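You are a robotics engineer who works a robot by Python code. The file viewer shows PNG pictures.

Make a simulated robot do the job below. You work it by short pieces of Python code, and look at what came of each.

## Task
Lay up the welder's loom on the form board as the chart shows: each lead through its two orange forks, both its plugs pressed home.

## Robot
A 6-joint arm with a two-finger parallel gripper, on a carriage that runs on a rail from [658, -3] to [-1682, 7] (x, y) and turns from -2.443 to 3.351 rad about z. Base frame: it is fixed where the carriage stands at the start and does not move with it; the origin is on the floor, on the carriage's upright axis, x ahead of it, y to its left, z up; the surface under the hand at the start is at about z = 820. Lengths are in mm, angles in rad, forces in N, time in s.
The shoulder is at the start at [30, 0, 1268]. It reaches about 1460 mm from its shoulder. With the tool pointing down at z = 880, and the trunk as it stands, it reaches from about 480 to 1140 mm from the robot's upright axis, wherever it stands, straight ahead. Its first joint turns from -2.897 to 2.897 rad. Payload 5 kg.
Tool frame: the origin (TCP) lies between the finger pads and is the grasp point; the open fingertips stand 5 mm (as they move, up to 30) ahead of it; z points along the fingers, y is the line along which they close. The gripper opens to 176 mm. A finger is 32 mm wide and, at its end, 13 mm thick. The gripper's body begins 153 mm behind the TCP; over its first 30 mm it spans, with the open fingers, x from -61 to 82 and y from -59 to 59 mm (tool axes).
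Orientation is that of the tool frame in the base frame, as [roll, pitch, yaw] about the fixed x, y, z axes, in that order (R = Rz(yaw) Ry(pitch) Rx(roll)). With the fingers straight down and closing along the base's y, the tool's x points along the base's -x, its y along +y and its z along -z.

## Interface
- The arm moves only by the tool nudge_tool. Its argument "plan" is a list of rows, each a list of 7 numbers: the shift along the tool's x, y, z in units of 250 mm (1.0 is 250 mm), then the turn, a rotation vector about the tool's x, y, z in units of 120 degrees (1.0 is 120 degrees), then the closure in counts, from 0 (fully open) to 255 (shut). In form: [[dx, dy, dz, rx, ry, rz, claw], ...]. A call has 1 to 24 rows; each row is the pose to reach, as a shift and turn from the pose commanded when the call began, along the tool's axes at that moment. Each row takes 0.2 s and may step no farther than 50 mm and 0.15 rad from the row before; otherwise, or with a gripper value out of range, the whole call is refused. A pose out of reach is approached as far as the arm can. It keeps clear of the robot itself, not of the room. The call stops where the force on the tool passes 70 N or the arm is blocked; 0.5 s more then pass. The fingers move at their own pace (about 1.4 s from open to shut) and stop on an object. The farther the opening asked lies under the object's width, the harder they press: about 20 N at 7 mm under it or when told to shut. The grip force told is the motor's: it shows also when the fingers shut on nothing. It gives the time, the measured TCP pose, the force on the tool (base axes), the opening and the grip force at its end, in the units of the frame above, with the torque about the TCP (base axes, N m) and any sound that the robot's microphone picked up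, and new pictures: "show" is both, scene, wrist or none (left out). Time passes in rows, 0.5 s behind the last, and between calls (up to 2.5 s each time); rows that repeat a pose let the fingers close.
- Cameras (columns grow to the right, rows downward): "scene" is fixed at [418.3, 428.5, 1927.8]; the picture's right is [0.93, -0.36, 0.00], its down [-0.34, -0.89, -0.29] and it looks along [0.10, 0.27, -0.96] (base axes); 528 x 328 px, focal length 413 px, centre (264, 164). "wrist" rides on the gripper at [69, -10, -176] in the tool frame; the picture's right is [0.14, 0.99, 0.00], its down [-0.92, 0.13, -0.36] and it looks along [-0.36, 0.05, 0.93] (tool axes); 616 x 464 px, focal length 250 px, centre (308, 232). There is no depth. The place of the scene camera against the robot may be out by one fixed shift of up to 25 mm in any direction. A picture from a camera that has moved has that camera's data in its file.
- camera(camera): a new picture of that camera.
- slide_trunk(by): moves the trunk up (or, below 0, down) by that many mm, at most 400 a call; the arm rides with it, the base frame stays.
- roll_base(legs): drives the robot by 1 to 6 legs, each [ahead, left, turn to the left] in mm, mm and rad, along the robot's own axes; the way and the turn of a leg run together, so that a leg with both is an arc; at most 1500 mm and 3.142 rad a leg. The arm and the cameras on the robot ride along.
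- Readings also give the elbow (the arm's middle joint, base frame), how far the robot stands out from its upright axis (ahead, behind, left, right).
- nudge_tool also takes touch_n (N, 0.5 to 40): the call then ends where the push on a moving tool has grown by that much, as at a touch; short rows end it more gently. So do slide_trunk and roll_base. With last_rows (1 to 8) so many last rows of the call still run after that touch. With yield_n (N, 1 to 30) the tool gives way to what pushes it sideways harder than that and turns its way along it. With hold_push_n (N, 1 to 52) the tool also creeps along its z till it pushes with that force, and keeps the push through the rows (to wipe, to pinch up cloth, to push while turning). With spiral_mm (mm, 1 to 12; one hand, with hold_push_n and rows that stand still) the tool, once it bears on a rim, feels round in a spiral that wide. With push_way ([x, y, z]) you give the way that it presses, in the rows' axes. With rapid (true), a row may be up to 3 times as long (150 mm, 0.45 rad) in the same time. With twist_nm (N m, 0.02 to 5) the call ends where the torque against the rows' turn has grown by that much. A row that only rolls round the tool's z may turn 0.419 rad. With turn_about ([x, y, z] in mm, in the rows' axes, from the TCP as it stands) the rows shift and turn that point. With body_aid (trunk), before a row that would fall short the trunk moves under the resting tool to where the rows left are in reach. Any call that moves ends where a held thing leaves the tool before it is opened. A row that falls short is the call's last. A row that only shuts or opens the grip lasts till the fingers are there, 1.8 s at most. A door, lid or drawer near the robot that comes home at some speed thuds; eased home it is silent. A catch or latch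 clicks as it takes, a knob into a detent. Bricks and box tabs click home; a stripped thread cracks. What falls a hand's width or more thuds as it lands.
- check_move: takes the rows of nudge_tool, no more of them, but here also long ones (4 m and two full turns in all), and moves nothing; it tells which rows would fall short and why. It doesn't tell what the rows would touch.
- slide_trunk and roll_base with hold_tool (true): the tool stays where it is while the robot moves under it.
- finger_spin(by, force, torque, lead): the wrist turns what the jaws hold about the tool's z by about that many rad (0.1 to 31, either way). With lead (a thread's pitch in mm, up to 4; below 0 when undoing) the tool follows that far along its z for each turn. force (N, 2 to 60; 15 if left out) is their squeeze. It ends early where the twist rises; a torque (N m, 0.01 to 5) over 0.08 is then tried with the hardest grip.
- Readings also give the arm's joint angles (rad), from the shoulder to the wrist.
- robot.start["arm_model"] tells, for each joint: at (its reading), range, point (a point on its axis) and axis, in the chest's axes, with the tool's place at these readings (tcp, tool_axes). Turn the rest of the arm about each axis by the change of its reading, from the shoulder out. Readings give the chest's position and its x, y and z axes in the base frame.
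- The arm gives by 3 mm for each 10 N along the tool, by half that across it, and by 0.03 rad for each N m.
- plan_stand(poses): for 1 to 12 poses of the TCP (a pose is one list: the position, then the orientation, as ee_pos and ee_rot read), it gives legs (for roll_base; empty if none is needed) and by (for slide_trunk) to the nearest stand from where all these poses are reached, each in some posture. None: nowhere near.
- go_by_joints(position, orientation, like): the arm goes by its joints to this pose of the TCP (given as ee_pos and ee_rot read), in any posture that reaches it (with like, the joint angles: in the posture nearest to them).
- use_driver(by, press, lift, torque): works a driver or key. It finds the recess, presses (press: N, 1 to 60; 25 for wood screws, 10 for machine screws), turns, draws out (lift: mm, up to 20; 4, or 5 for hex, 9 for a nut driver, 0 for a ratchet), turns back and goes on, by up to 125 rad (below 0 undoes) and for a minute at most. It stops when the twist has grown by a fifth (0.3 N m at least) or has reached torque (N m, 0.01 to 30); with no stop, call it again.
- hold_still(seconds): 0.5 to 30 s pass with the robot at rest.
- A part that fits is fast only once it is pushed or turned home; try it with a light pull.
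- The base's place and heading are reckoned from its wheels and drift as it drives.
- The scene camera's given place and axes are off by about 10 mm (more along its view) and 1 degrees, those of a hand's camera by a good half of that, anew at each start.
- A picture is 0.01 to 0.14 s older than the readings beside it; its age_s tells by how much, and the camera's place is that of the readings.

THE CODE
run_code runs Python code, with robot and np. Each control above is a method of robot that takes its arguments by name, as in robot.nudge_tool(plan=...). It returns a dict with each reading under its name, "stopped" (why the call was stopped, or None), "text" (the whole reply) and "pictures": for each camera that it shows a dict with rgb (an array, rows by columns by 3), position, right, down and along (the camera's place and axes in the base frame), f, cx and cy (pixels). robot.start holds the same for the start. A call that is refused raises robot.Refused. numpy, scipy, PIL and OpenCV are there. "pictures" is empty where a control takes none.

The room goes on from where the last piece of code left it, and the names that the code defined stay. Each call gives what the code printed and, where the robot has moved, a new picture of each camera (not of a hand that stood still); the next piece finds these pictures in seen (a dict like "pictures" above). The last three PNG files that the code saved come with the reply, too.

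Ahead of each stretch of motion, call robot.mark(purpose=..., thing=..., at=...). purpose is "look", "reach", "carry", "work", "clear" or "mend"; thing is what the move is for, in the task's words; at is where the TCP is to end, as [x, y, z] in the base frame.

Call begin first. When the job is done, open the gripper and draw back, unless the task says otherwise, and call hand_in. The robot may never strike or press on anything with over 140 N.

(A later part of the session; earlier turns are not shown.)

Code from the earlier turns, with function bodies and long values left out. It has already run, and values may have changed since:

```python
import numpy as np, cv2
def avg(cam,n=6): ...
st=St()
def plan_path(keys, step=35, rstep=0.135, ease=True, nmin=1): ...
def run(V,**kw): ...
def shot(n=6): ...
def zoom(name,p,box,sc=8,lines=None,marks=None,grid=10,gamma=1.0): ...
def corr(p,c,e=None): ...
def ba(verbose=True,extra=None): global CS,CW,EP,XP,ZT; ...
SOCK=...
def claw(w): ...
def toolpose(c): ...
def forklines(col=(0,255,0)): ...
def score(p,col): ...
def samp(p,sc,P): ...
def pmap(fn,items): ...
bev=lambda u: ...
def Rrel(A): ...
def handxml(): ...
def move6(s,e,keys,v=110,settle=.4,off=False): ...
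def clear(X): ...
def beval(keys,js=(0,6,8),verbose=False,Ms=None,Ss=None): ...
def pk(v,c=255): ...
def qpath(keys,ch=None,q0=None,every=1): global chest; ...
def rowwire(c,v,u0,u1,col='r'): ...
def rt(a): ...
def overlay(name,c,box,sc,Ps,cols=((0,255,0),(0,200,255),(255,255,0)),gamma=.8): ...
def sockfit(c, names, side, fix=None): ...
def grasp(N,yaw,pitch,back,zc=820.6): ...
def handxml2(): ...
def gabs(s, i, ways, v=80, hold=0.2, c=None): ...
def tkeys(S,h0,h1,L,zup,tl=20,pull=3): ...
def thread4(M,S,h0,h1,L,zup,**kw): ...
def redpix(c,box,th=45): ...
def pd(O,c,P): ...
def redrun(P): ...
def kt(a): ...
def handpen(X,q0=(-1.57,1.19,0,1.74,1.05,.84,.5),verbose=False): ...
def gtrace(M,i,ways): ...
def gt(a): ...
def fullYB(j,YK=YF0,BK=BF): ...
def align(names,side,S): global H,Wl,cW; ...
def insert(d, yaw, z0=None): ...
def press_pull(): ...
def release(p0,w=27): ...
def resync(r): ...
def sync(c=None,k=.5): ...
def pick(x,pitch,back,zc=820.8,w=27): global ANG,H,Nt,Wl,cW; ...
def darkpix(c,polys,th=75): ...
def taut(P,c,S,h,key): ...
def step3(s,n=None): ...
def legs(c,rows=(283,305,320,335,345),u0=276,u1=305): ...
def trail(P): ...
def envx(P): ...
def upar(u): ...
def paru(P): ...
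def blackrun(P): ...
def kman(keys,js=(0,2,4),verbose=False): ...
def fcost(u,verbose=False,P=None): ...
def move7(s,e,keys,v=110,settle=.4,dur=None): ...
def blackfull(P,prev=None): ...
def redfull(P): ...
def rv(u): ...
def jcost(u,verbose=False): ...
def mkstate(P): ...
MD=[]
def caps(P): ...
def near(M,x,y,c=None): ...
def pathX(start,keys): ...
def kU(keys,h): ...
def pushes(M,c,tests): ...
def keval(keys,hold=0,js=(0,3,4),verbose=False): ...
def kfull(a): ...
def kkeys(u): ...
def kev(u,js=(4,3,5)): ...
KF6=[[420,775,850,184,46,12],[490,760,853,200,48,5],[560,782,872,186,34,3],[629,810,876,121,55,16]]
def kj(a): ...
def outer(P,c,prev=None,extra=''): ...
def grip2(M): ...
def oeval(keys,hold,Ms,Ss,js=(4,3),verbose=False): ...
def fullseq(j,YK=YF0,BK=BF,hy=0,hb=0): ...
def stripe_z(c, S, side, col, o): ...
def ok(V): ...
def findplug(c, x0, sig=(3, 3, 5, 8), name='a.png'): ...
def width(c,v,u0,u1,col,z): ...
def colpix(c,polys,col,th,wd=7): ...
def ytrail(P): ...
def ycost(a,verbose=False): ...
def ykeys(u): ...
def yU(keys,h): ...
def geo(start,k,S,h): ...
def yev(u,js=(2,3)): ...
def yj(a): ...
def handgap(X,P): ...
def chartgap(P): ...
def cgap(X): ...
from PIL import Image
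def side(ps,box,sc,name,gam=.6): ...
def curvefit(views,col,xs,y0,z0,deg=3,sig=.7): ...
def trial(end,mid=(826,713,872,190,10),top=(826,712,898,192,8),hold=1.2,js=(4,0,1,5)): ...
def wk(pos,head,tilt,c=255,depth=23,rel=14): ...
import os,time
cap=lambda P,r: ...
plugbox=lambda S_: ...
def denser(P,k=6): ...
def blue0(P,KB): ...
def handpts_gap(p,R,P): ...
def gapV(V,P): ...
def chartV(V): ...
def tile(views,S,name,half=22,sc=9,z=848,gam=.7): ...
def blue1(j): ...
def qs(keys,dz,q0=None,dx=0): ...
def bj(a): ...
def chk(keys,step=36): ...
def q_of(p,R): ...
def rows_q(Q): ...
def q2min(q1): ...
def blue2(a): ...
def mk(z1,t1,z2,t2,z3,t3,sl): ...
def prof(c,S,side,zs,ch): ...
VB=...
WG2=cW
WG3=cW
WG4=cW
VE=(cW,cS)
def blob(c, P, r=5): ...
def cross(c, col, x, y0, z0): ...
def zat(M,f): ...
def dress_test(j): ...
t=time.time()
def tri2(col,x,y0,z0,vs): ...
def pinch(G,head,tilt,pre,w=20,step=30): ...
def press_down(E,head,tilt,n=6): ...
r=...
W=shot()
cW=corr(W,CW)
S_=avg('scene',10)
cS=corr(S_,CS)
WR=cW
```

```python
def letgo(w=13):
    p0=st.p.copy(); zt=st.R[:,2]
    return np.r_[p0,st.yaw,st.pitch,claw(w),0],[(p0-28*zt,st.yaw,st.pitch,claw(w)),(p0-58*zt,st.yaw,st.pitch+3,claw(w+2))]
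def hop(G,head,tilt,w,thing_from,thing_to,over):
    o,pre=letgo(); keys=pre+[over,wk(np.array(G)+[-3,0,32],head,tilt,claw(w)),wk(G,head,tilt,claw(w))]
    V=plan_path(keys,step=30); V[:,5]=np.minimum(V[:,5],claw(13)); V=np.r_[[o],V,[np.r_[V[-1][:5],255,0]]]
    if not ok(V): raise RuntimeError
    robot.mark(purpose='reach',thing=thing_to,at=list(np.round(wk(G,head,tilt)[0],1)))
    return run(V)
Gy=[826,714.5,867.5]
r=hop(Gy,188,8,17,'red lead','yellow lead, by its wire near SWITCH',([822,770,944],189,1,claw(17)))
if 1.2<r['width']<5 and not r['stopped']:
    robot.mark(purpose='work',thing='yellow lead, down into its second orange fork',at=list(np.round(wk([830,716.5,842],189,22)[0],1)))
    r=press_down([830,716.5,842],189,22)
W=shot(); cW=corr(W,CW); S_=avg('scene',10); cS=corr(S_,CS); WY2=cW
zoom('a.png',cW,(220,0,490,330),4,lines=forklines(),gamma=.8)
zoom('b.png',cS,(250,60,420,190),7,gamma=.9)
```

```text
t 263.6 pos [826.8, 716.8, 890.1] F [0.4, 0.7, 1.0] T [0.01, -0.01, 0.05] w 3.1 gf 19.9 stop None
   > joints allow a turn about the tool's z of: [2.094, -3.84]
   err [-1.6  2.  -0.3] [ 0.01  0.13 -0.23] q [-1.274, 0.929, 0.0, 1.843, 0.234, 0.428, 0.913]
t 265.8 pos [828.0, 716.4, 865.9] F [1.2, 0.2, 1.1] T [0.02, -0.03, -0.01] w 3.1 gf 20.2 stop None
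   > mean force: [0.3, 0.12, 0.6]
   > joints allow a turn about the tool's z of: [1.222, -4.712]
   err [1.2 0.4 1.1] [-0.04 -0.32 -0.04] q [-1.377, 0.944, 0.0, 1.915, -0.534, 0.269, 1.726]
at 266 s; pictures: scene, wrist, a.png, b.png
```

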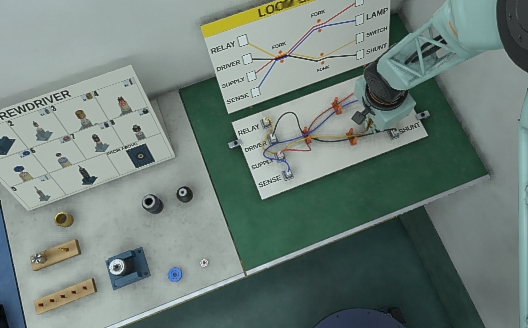

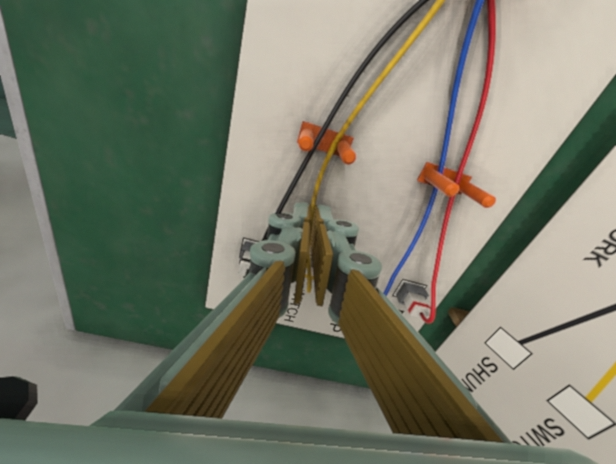

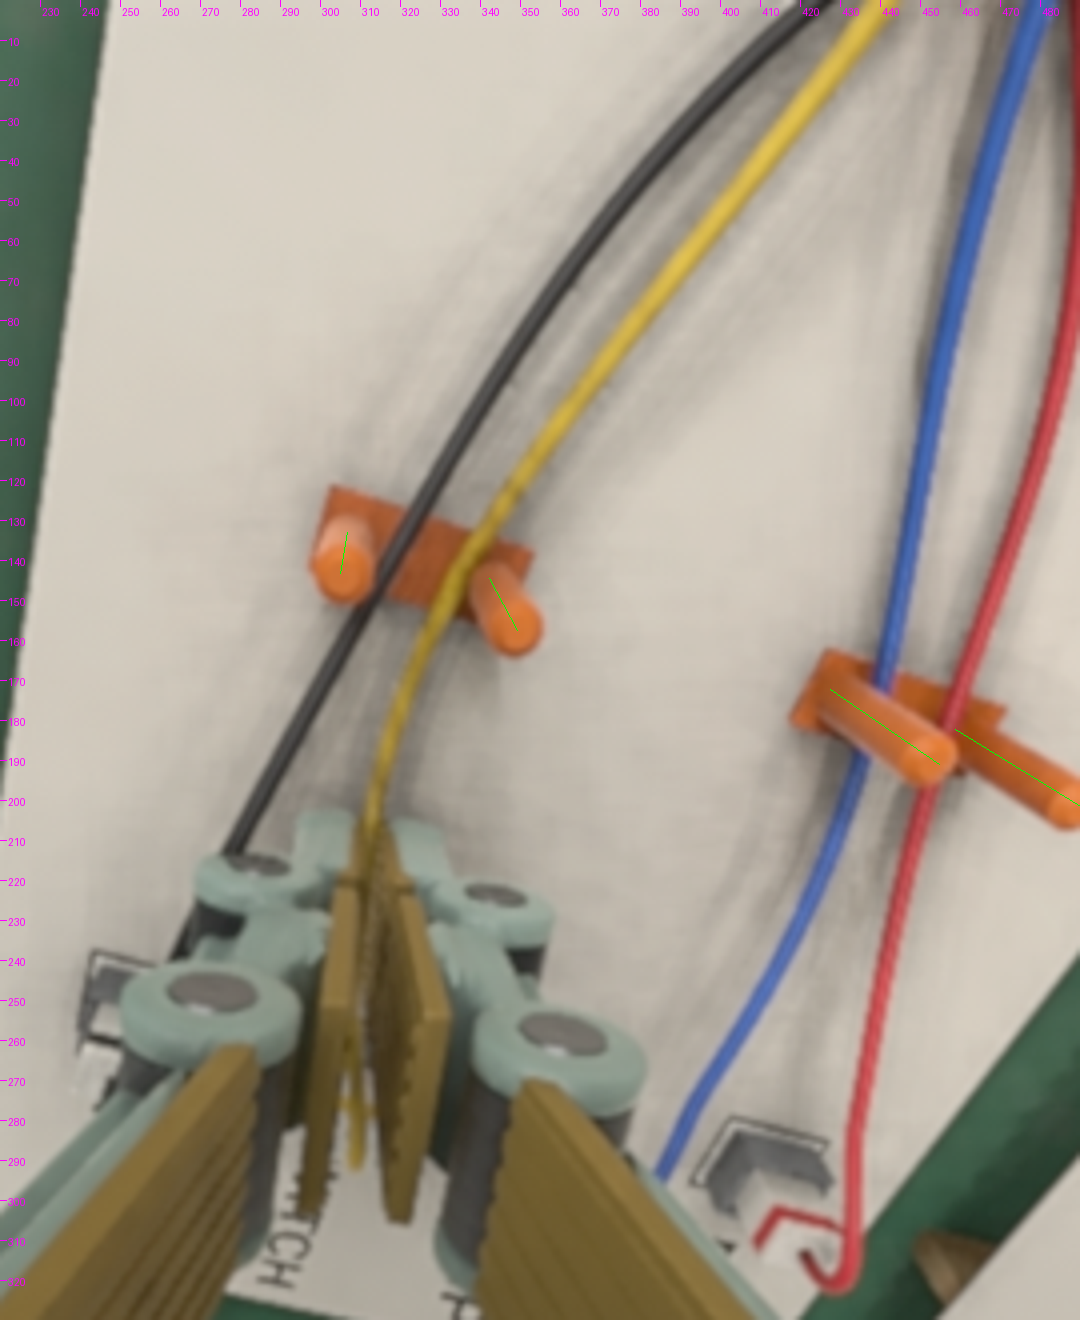

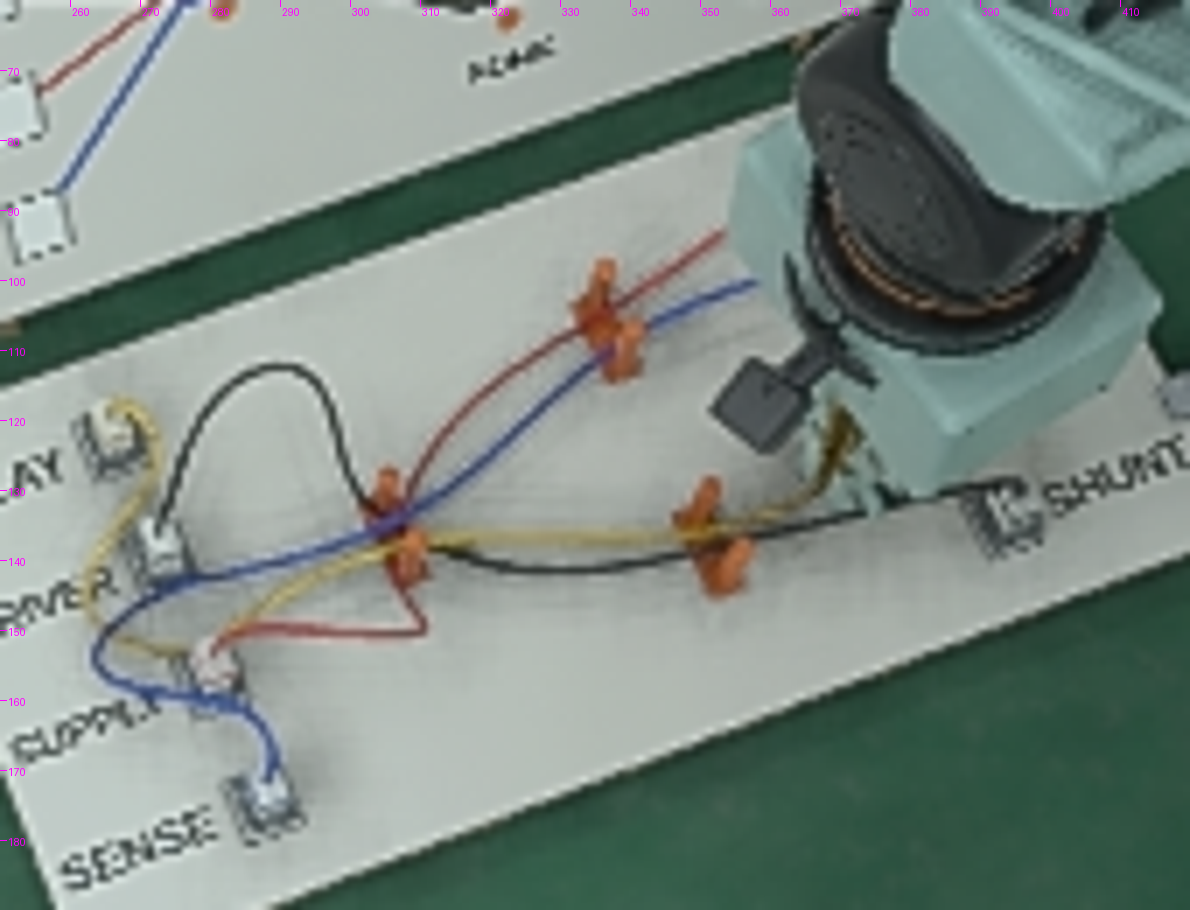

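```python
Gk=np.array([826,687.5,881.5])
o,pre=letgo(); keys=pre+[wk(Gk+[-3,3,40],171,10,claw(20))]
V=plan_path(keys,step=30); V[:,5]=np.minimum(V[:,5],claw(13)); V=np.r_[[o],V]; print(ok(V))
robot.mark(purpose='reach',thing='black lead, by its wire near SHUNT',at=list(np.round(wk(Gk,168,10)[0],1)))
r=run(V)
W=shot(); cW=corr(W,CW); S_=avg('scene',12); cS=corr(S_,CS)
for x,y0,z0 in((786,697,868),(796,695,873),(806,692,877)): print('k',*tri2('k',x,y0,z0,[cW,cS]))
print(cross(cW,'k',816,690,880),cross(cW,'k',826,688,882),toolpose(cW)[0]-st.p)
zoom('a.png',cW,(190,0,460,330),4,lines=forklines(),gamma=.8)
zoom('b.png',cS,(250,60,420,190),7,gamma=.9)
```

```text
True
t 268.4 pos [824.4, 692.5, 947.0] F [0.0, -0.9, 0.4] T [0.0, 0.02, 0.02] w 22.0 gf 0.1 stop None
   > joints allow a turn about the tool's z of: [1.745, -4.189]
   err [-0.2  2.3  2.6] [ 0.05 -0.29 -0.15] q [-1.283, 0.824, 0.0, 1.941, 0.171, 0.391, 1.274]
k [786.  696.3 874.2] [-0. -0.]
k [796.  694.2 875.8] [-0. -0.]
k [806.  691.9 878.4] [-0. -0.]
(np.float64(689.7949079255225), np.float64(-0.05052974862158521)) (np.float64(687.5854512019964), np.float64(-0.045994483392621535)) [-0.1270742   1.27155744  1.80147922]
at 268 s; pictures: scene, wrist, a.png, b.png
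```

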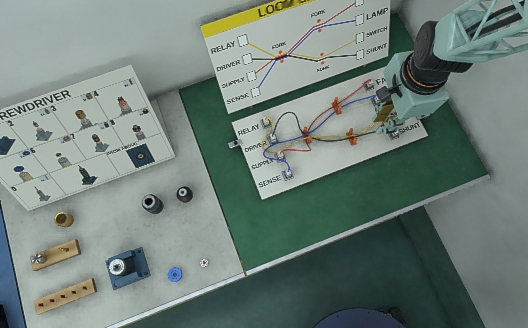

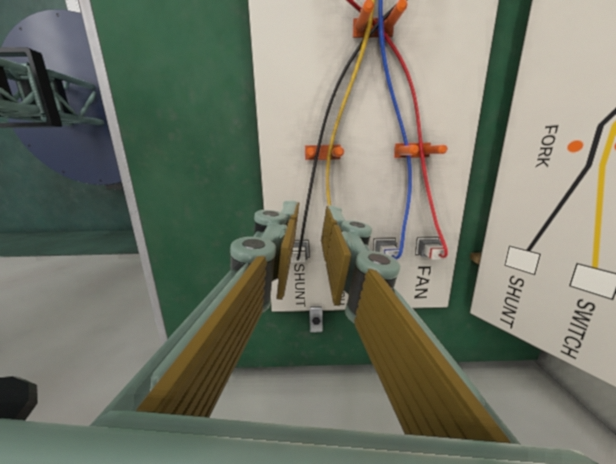

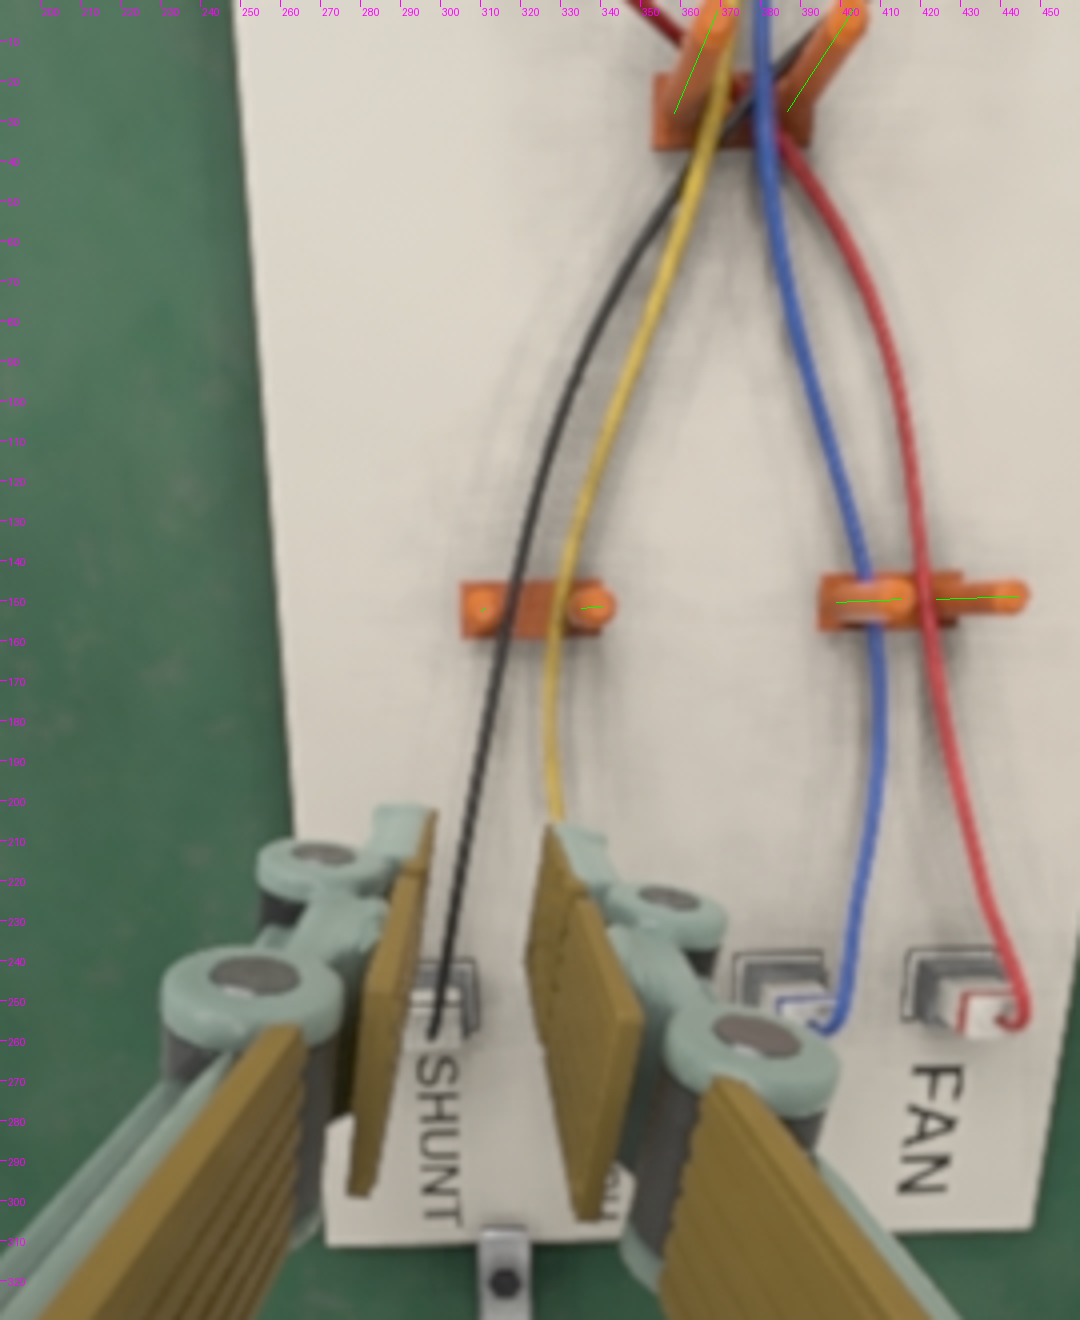

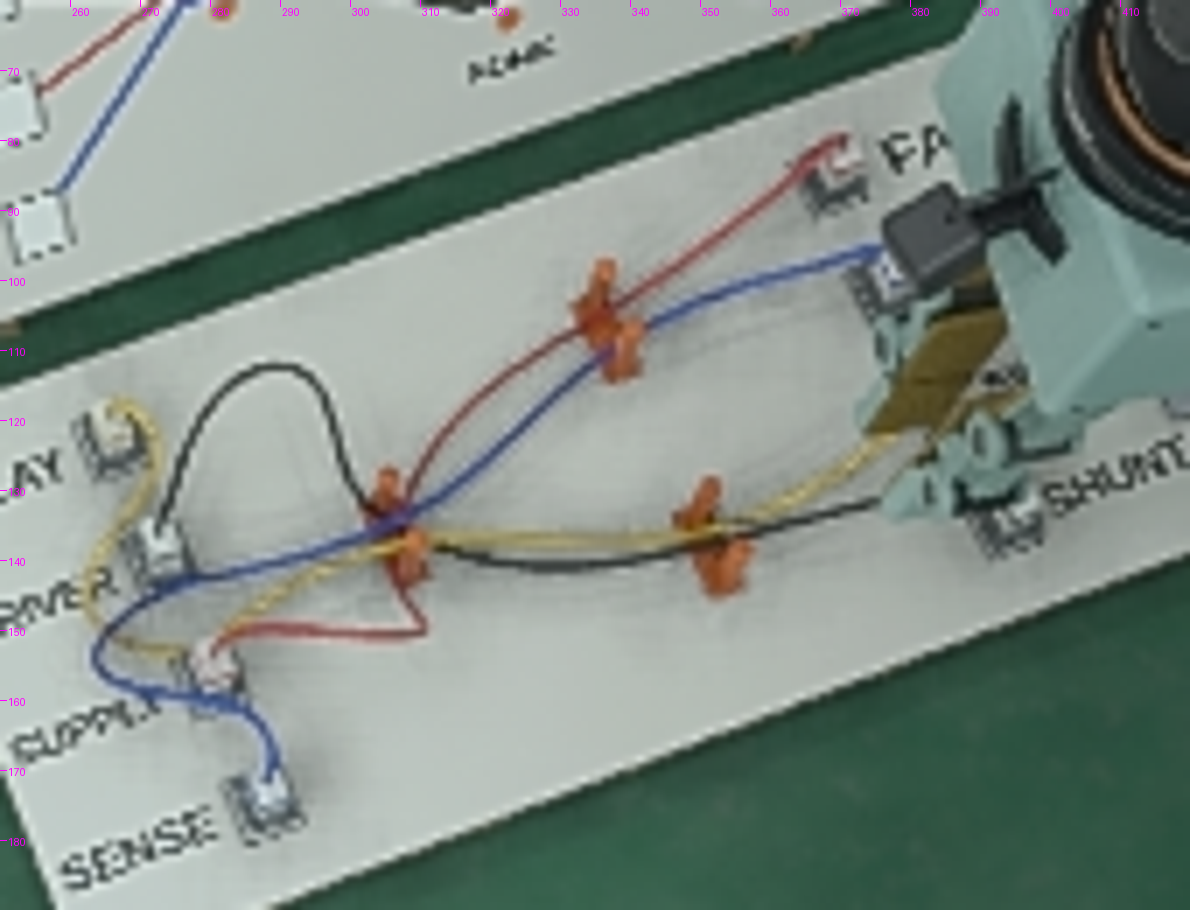

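```python
Gk=np.array([826,686,880.5])
V=plan_path([wk(Gk,168,10,claw(20))],step=22); V=np.r_[V,[np.r_[V[-1][:5],255,0]]]; print(ok(V)); r=run(V)
if 1.2<r['width']<5 and not r['stopped']:
    robot.mark(purpose='work',thing='black lead, down into its second orange fork',at=list(np.round(wk([830,686.5,845],168,21)[0],1)))
    r=press_down([830,686.5,845],168,21)
W=shot(); cW=corr(W,CW); S_=avg('scene',10); cS=corr(S_,CS); WK2=cW
zoom('a.png',cW,(220,0,520,330),4,lines=forklines(),gamma=.8)
zoom('b.png',cS,(250,60,420,190),7,gamma=.9)
```

```text
True
t 269.9 pos [828.3, 686.5, 904.4] F [0.3, 0.5, 0.5] T [0.03, 0.0, -0.02] w 3.0 gf 19.9 stop None
   > joints allow a turn about the tool's z of: [1.745, -4.189]
   err [0.7 0.8 1. ] [ 0.11 -0.19  0.04] q [-1.274, 0.881, 0.0, 1.948, 0.208, 0.325, 1.276]
t 272.0 pos [827.2, 688.7, 870.0] F [0.4, 0.0, 1.5] T [-0.04, -0.05, -0.01] w 3.0 gf 19.8 stop None
   > mean force: [0.52, 0.05, 0.73]
   > joints allow a turn about the tool's z of: [1.047, -5.061]
   err [-0.1  1.6  2.2] [-0.01  0.13 -0.01] q [-1.363, 0.934, 0.0, 1.939, -0.428, 0.295, 1.974]
at 272 s; pictures: scene, wrist, a.png, b.png
```

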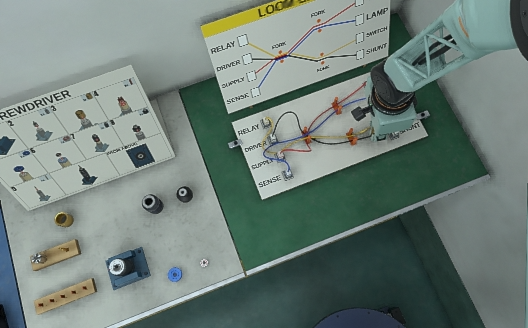

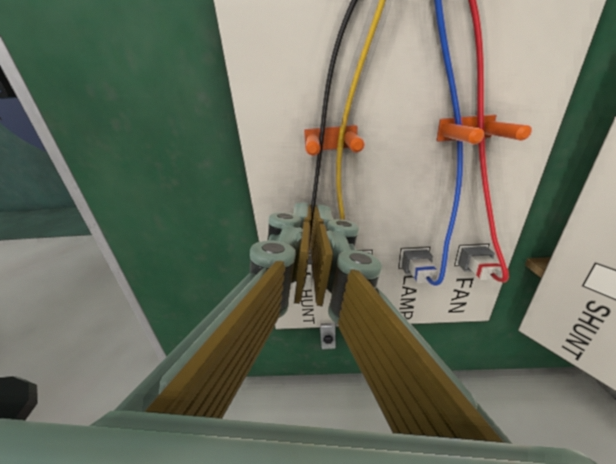

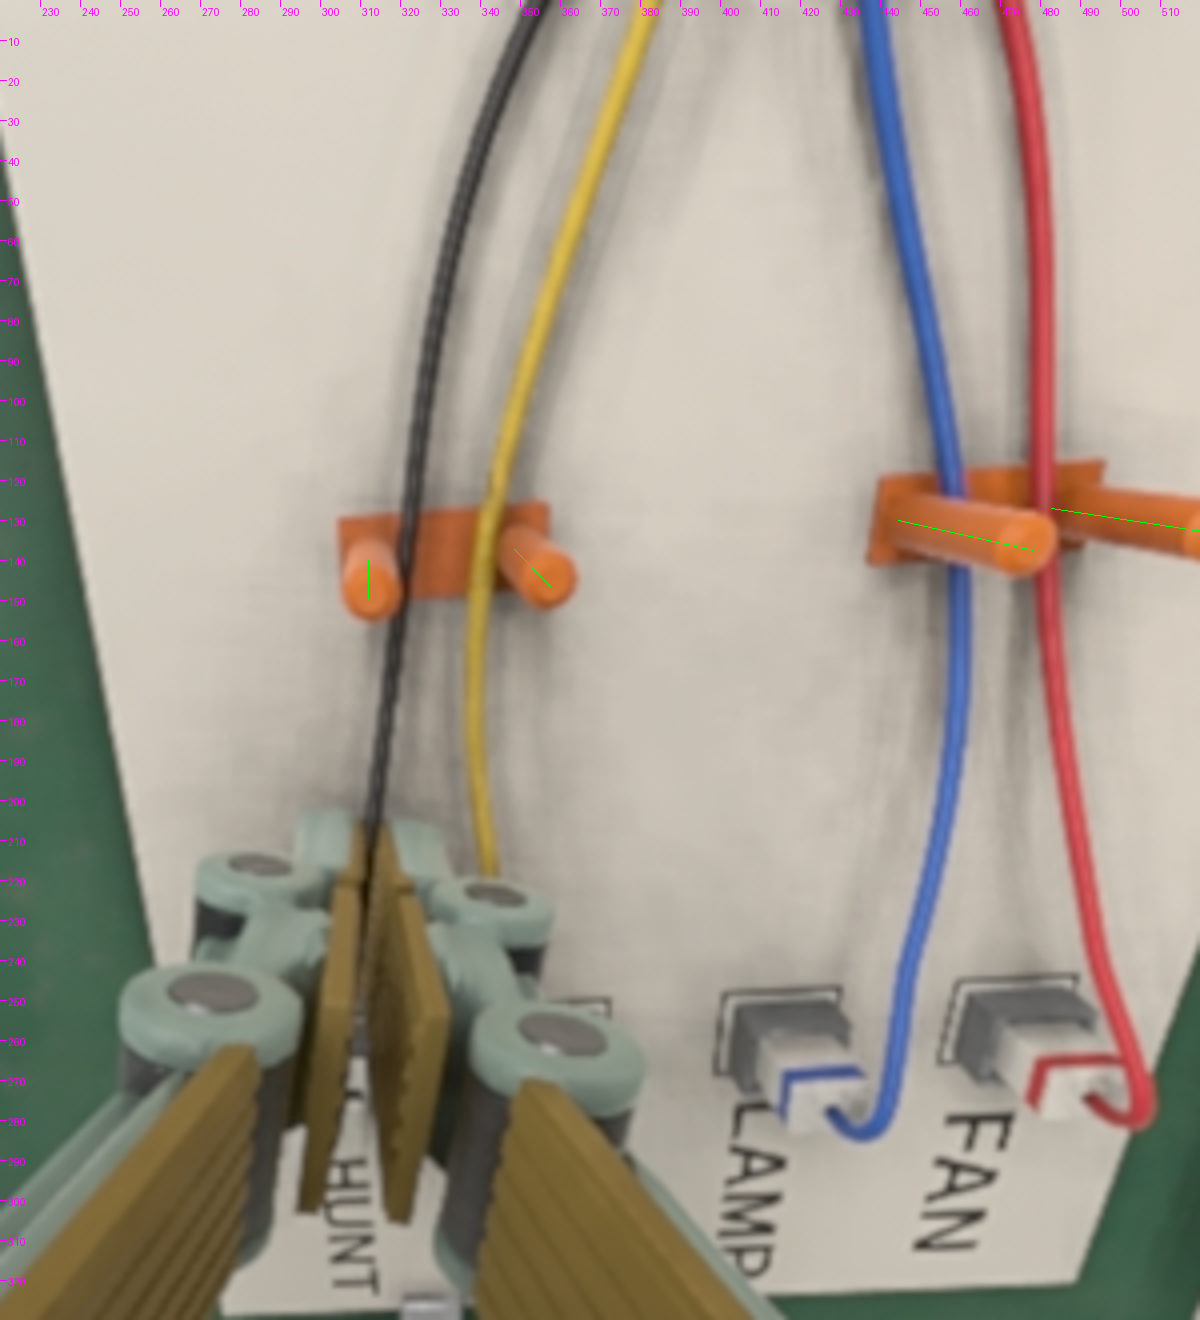

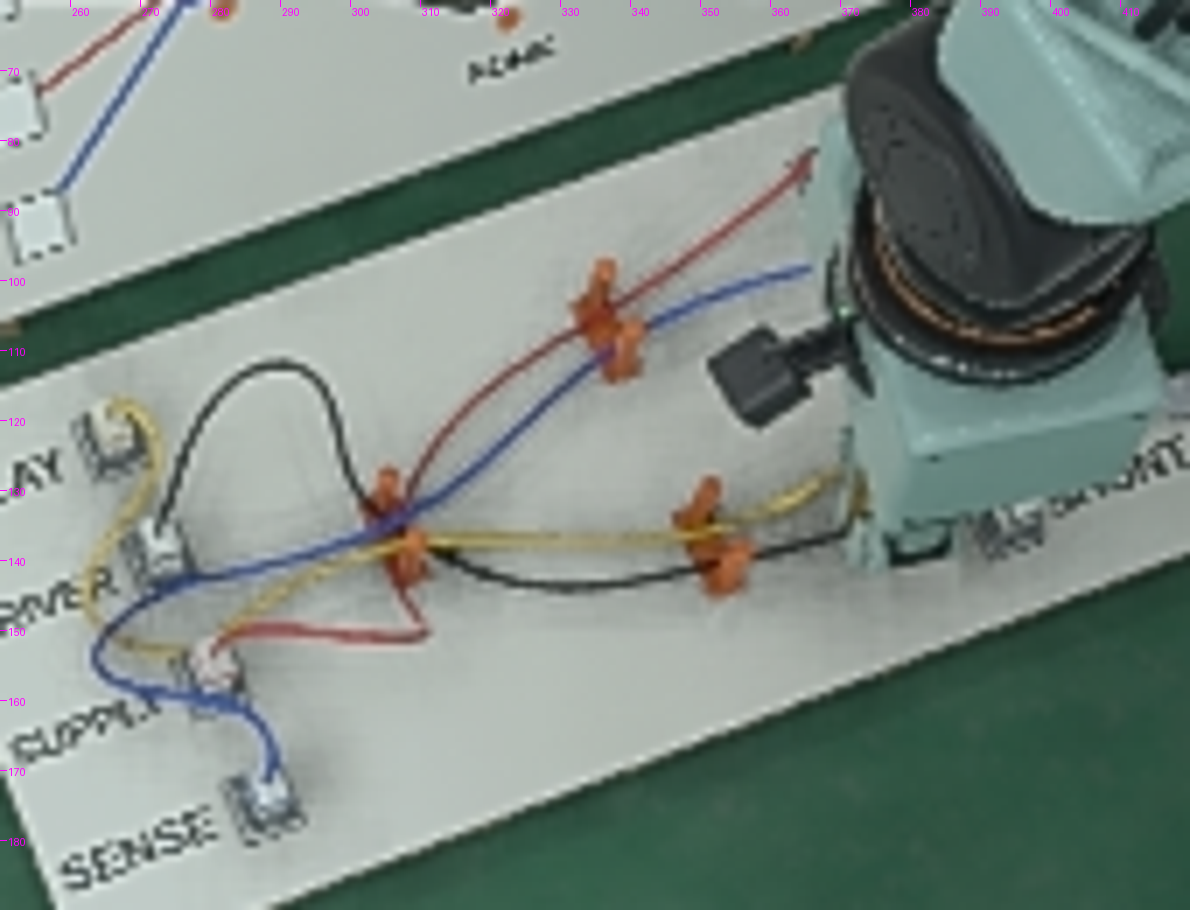

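```python
o,pre=letgo(); keys=pre+[([812,650,975],171,3,claw(40)),([780,575,990],174,12,claw(90))]
V=plan_path(keys,step=32); V[:,5]=np.minimum(V[:,5],claw(13)); V=np.r_[[o],V]; print(ok(V))
robot.mark(purpose='clear',thing='the laid loom',at=[780,575,990])
r=run(V)
W=shot(16); cW=corr(W,CW); S_=avg('scene',20); cS=corr(S_,CS); VF=(cW,cS)
zoom('a.png',cW,(320,20,580,400),4,lines=forklines(),gamma=.8)
zoom('b.png',cS,(195,0,440,210),6,gamma=.9)
Image.fromarray(cS['rgb']).resize((1320,820),Image.LANCZOS).save('c.png')
```

```text
True
t 274.6 pos [779.9, 576.8, 991.6] F [0.6, 0.6, 0.8] T [-0.07, 0.02, 0.0] w 89.5 gf 0.0 stop None
   > joints allow a turn about the tool's z of: [2.269, -3.665]
   err [-0.1  1.8  1.6] [ 0.02 -0.09  0.06] q [-1.222, 0.695, 0.0, 2.196, 0.602, 0.361, 0.74]
at 275 s; pictures: scene, wrist, a.png, b.png, c.png
```

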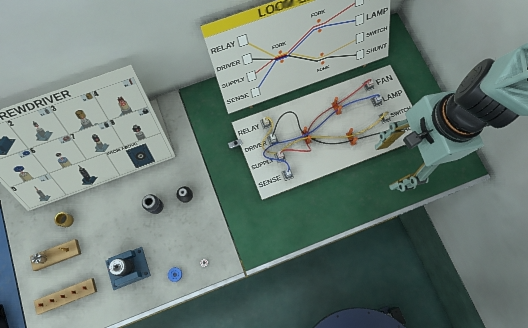

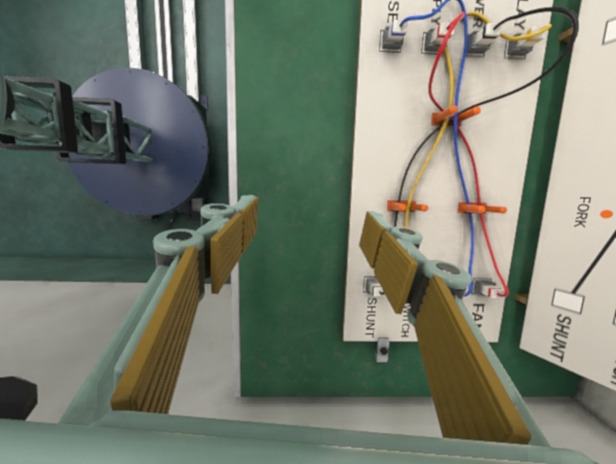

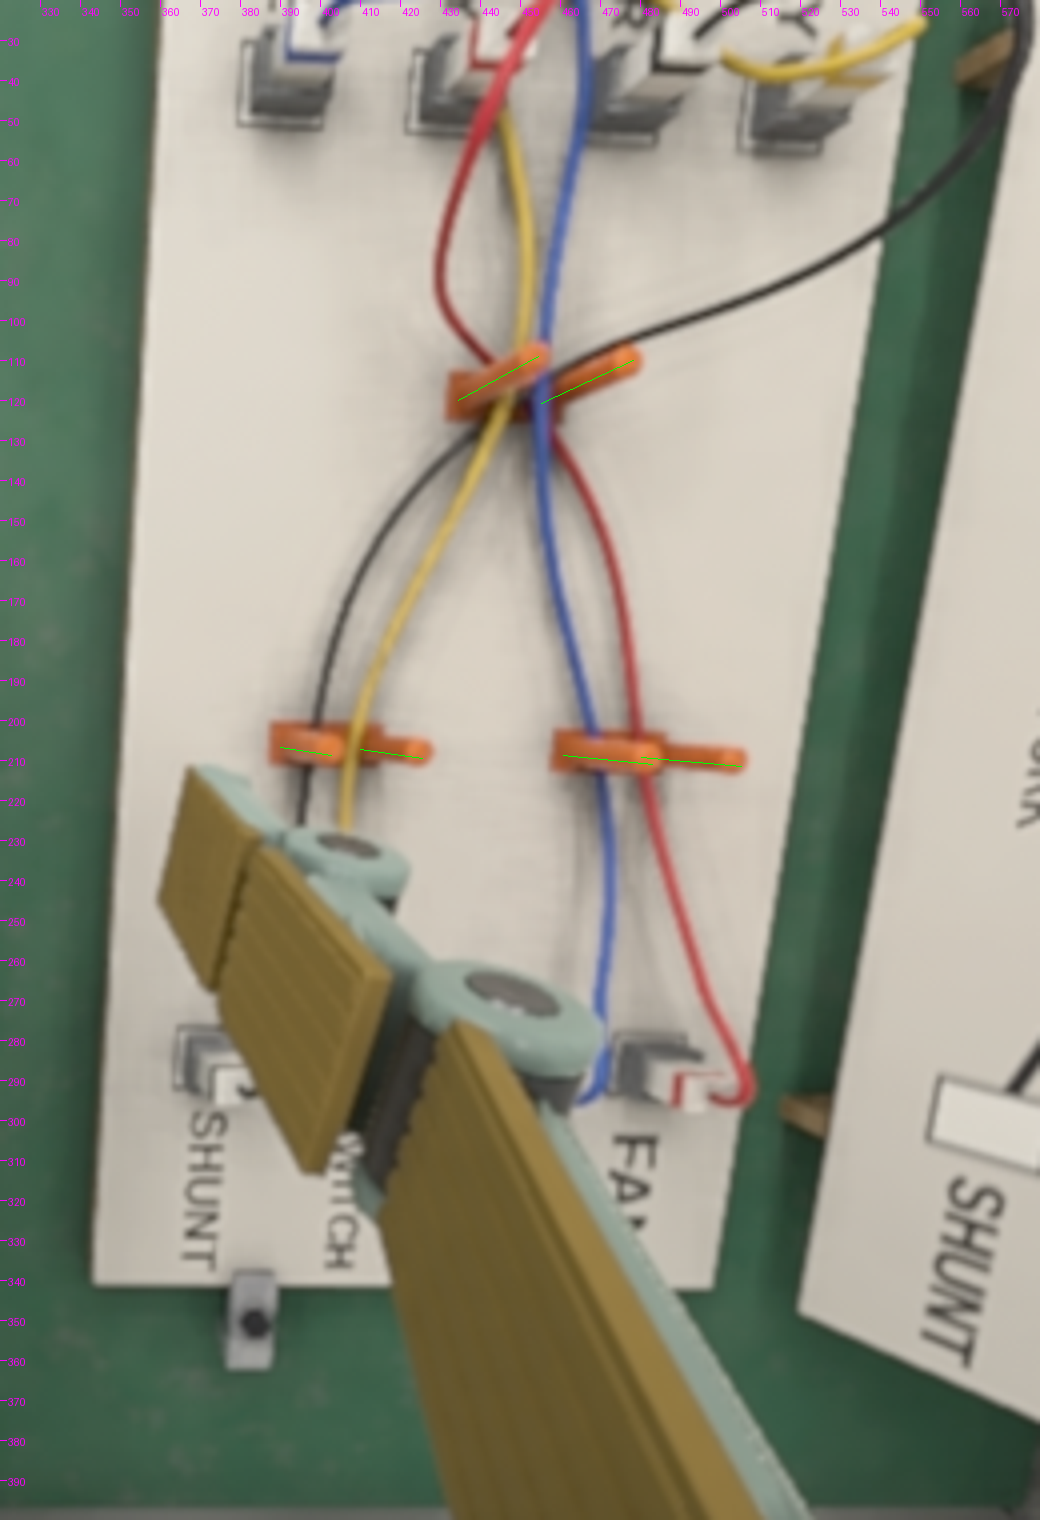

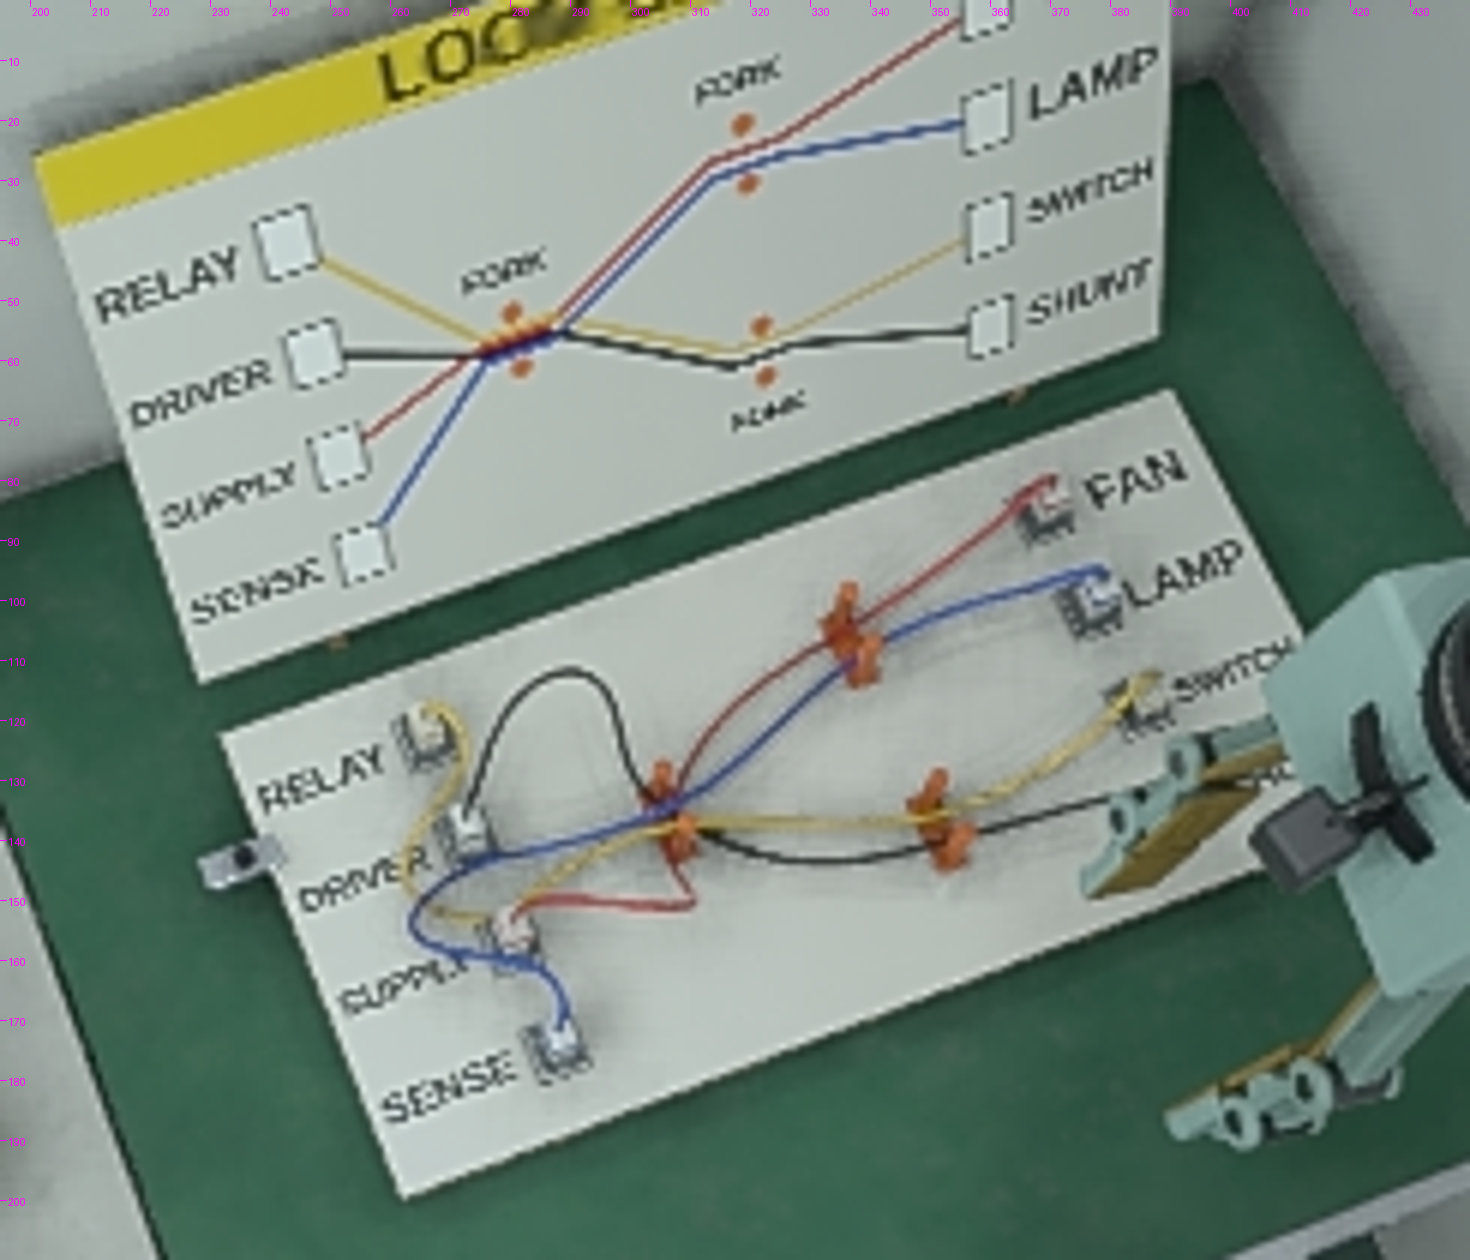

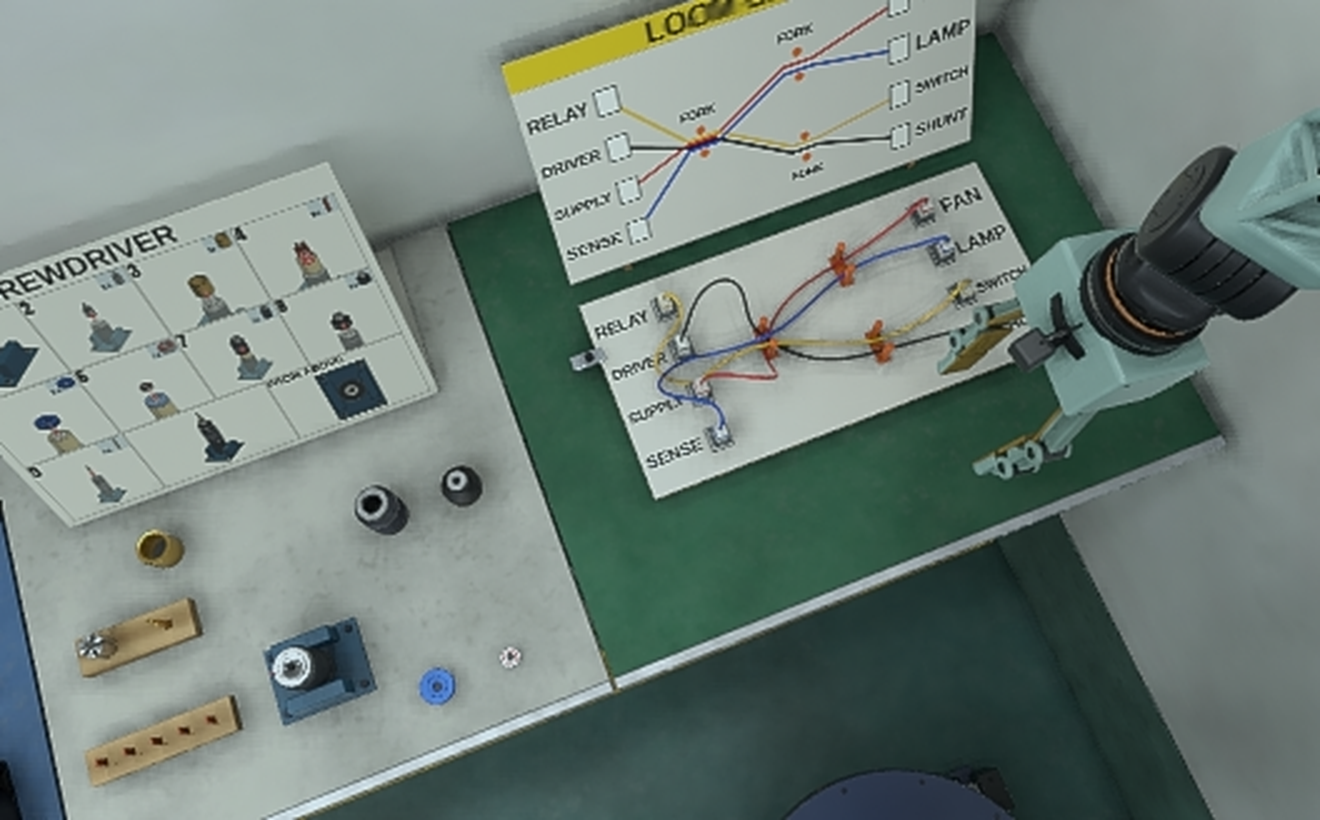

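```python
def zfrom(c,col,x,y,zs=np.arange(826,880,.25)):
    sc=cv2.GaussianBlur(score(c,col),(0,0),.7); v=samp(c,sc,np.c_[np.full(len(zs),x),np.full(len(zs),y),zs]); return zs[v.argmax()]
for col,pts in (('b',((630,764,850),(672,766,850),(746,796,840),(787,802,848))),('y',((630,750,843),(672,746,843),(746,721,838),(787,714,845))),('r',((746,813,836),(787,820,848))),('k',((746,704,836),(787,696,846)))):
    print(col,[tri2(col,x,y,z,[cW,cS])[0].tolist() for x,y,z in pts])
def sidez(c,n,col,o,side_y=-1):
    g=c['rgb'].astype(float); sc=cv2.GaussianBlur(g[...,1] if col in 'rk' else (g[...,2] if col=='y' else g[...,0]),(0,0),.5); zs=np.arange(849,864,.1); S_=np.array(SOCK[n])+o
    v=[samp(c,sc,np.array([[S_[0]+t,S_[1]+side_y*8.3,z+dz] for t in np.linspace(-3,3,5) for dz in(-1.5,0,1.5)])).mean() for z in zs]; return round(zs[np.argmin(v)]-23.1,1)
o=sockfit(WK2,['LAMP','FAN'],-1,fix=(11.7,13.6))[0]; print('WK2',o[:2],[(n,stripe_z(WK2,SOCK[n],-1,c,o),sidez(WK2,n,c,o[:2])) for n,c in(('LAMP','b'),('FAN','r'))])
o=sockfit(WR,['SHUNT','SWITCH'],-1,fix=(11.7,13.6))[0]; print('WR',o[:2],[(n,stripe_z(WR,SOCK[n],-1,c,o),sidez(WR,n,c,o[:2],1)) for n,c in(('SHUNT','k'),('SWITCH','y'))])
o=sockfit(cW,['SENSE','SUPPLY','RELAY'],1,fix=(11.7,13.6))[0]; print('now left',o[:2],[(n,stripe_z(cW,SOCK[n],1,c,o),sidez(cW,n,c,o[:2])) for n,c in(('SENSE','b'),('SUPPLY','r'),('DRIVER','k'),('RELAY','y'))])
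o=sockfit(cW,['SHUNT','FAN'],-1,fix=(11.7,13.6))[0]; print('now right',o[:2],[(n,stripe_z(cW,SOCK[n],-1,c,o),sidez(cW,n,c,o[:2])) for n,c in(('SHUNT','k'),('FAN','r'))])
s0=robot.start['pictures']['scene']['rgb']
Image.fromarray(np.vstack([s0,cS['rgb']])).resize((1056,1312),Image.LANCZOS).save('c.png')
zoom('a.png',cW,(370,0,560,140),7,gamma=.8)
```

```text
b [[630.0, 762.7, 844.4], [672.0, 764.3, 847.4], [746.0, 794.7, 836.7], [787.0, 801.2, 846.7]]
y [[630.0, 750.3, 853.2], [672.0, 745.1, 847.3], [746.0, 718.0, 841.8], [787.0, 711.2, 848.6]]
r [[746.0, 812.2, 836.5], [787.0, 817.7, 846.7]]
k [[746.0, 701.7, 843.8], [787.0, 695.5, 850.1]]
WK2 [-0.69  0.38] [('LAMP', np.float64(832.0), np.float64(834.3)), ('FAN', np.float64(832.1), np.float64(832.9))]
WR [1.45 1.47] [('SHUNT', np.float64(830.3), np.float64(832.7)), ('SWITCH', np.float64(832.7), np.float64(834.7))]
now left [-1.1   0.78] [('SENSE', np.float64(831.9), np.float64(825.9)), ('SUPPLY', np.float64(832.3), np.float64(834.7)), ('DRIVER', np.float64(835.1), np.float64(834.2)), ('RELAY', np.float64(833.7), np.float64(832.6))]
now right [3.52 0.82] [('SHUNT', np.float64(839.8), np.float64(825.9)), ('FAN', np.float64(840.8), np.float64(832.0))]
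at 275 s; pictures: c.png, a.png
```

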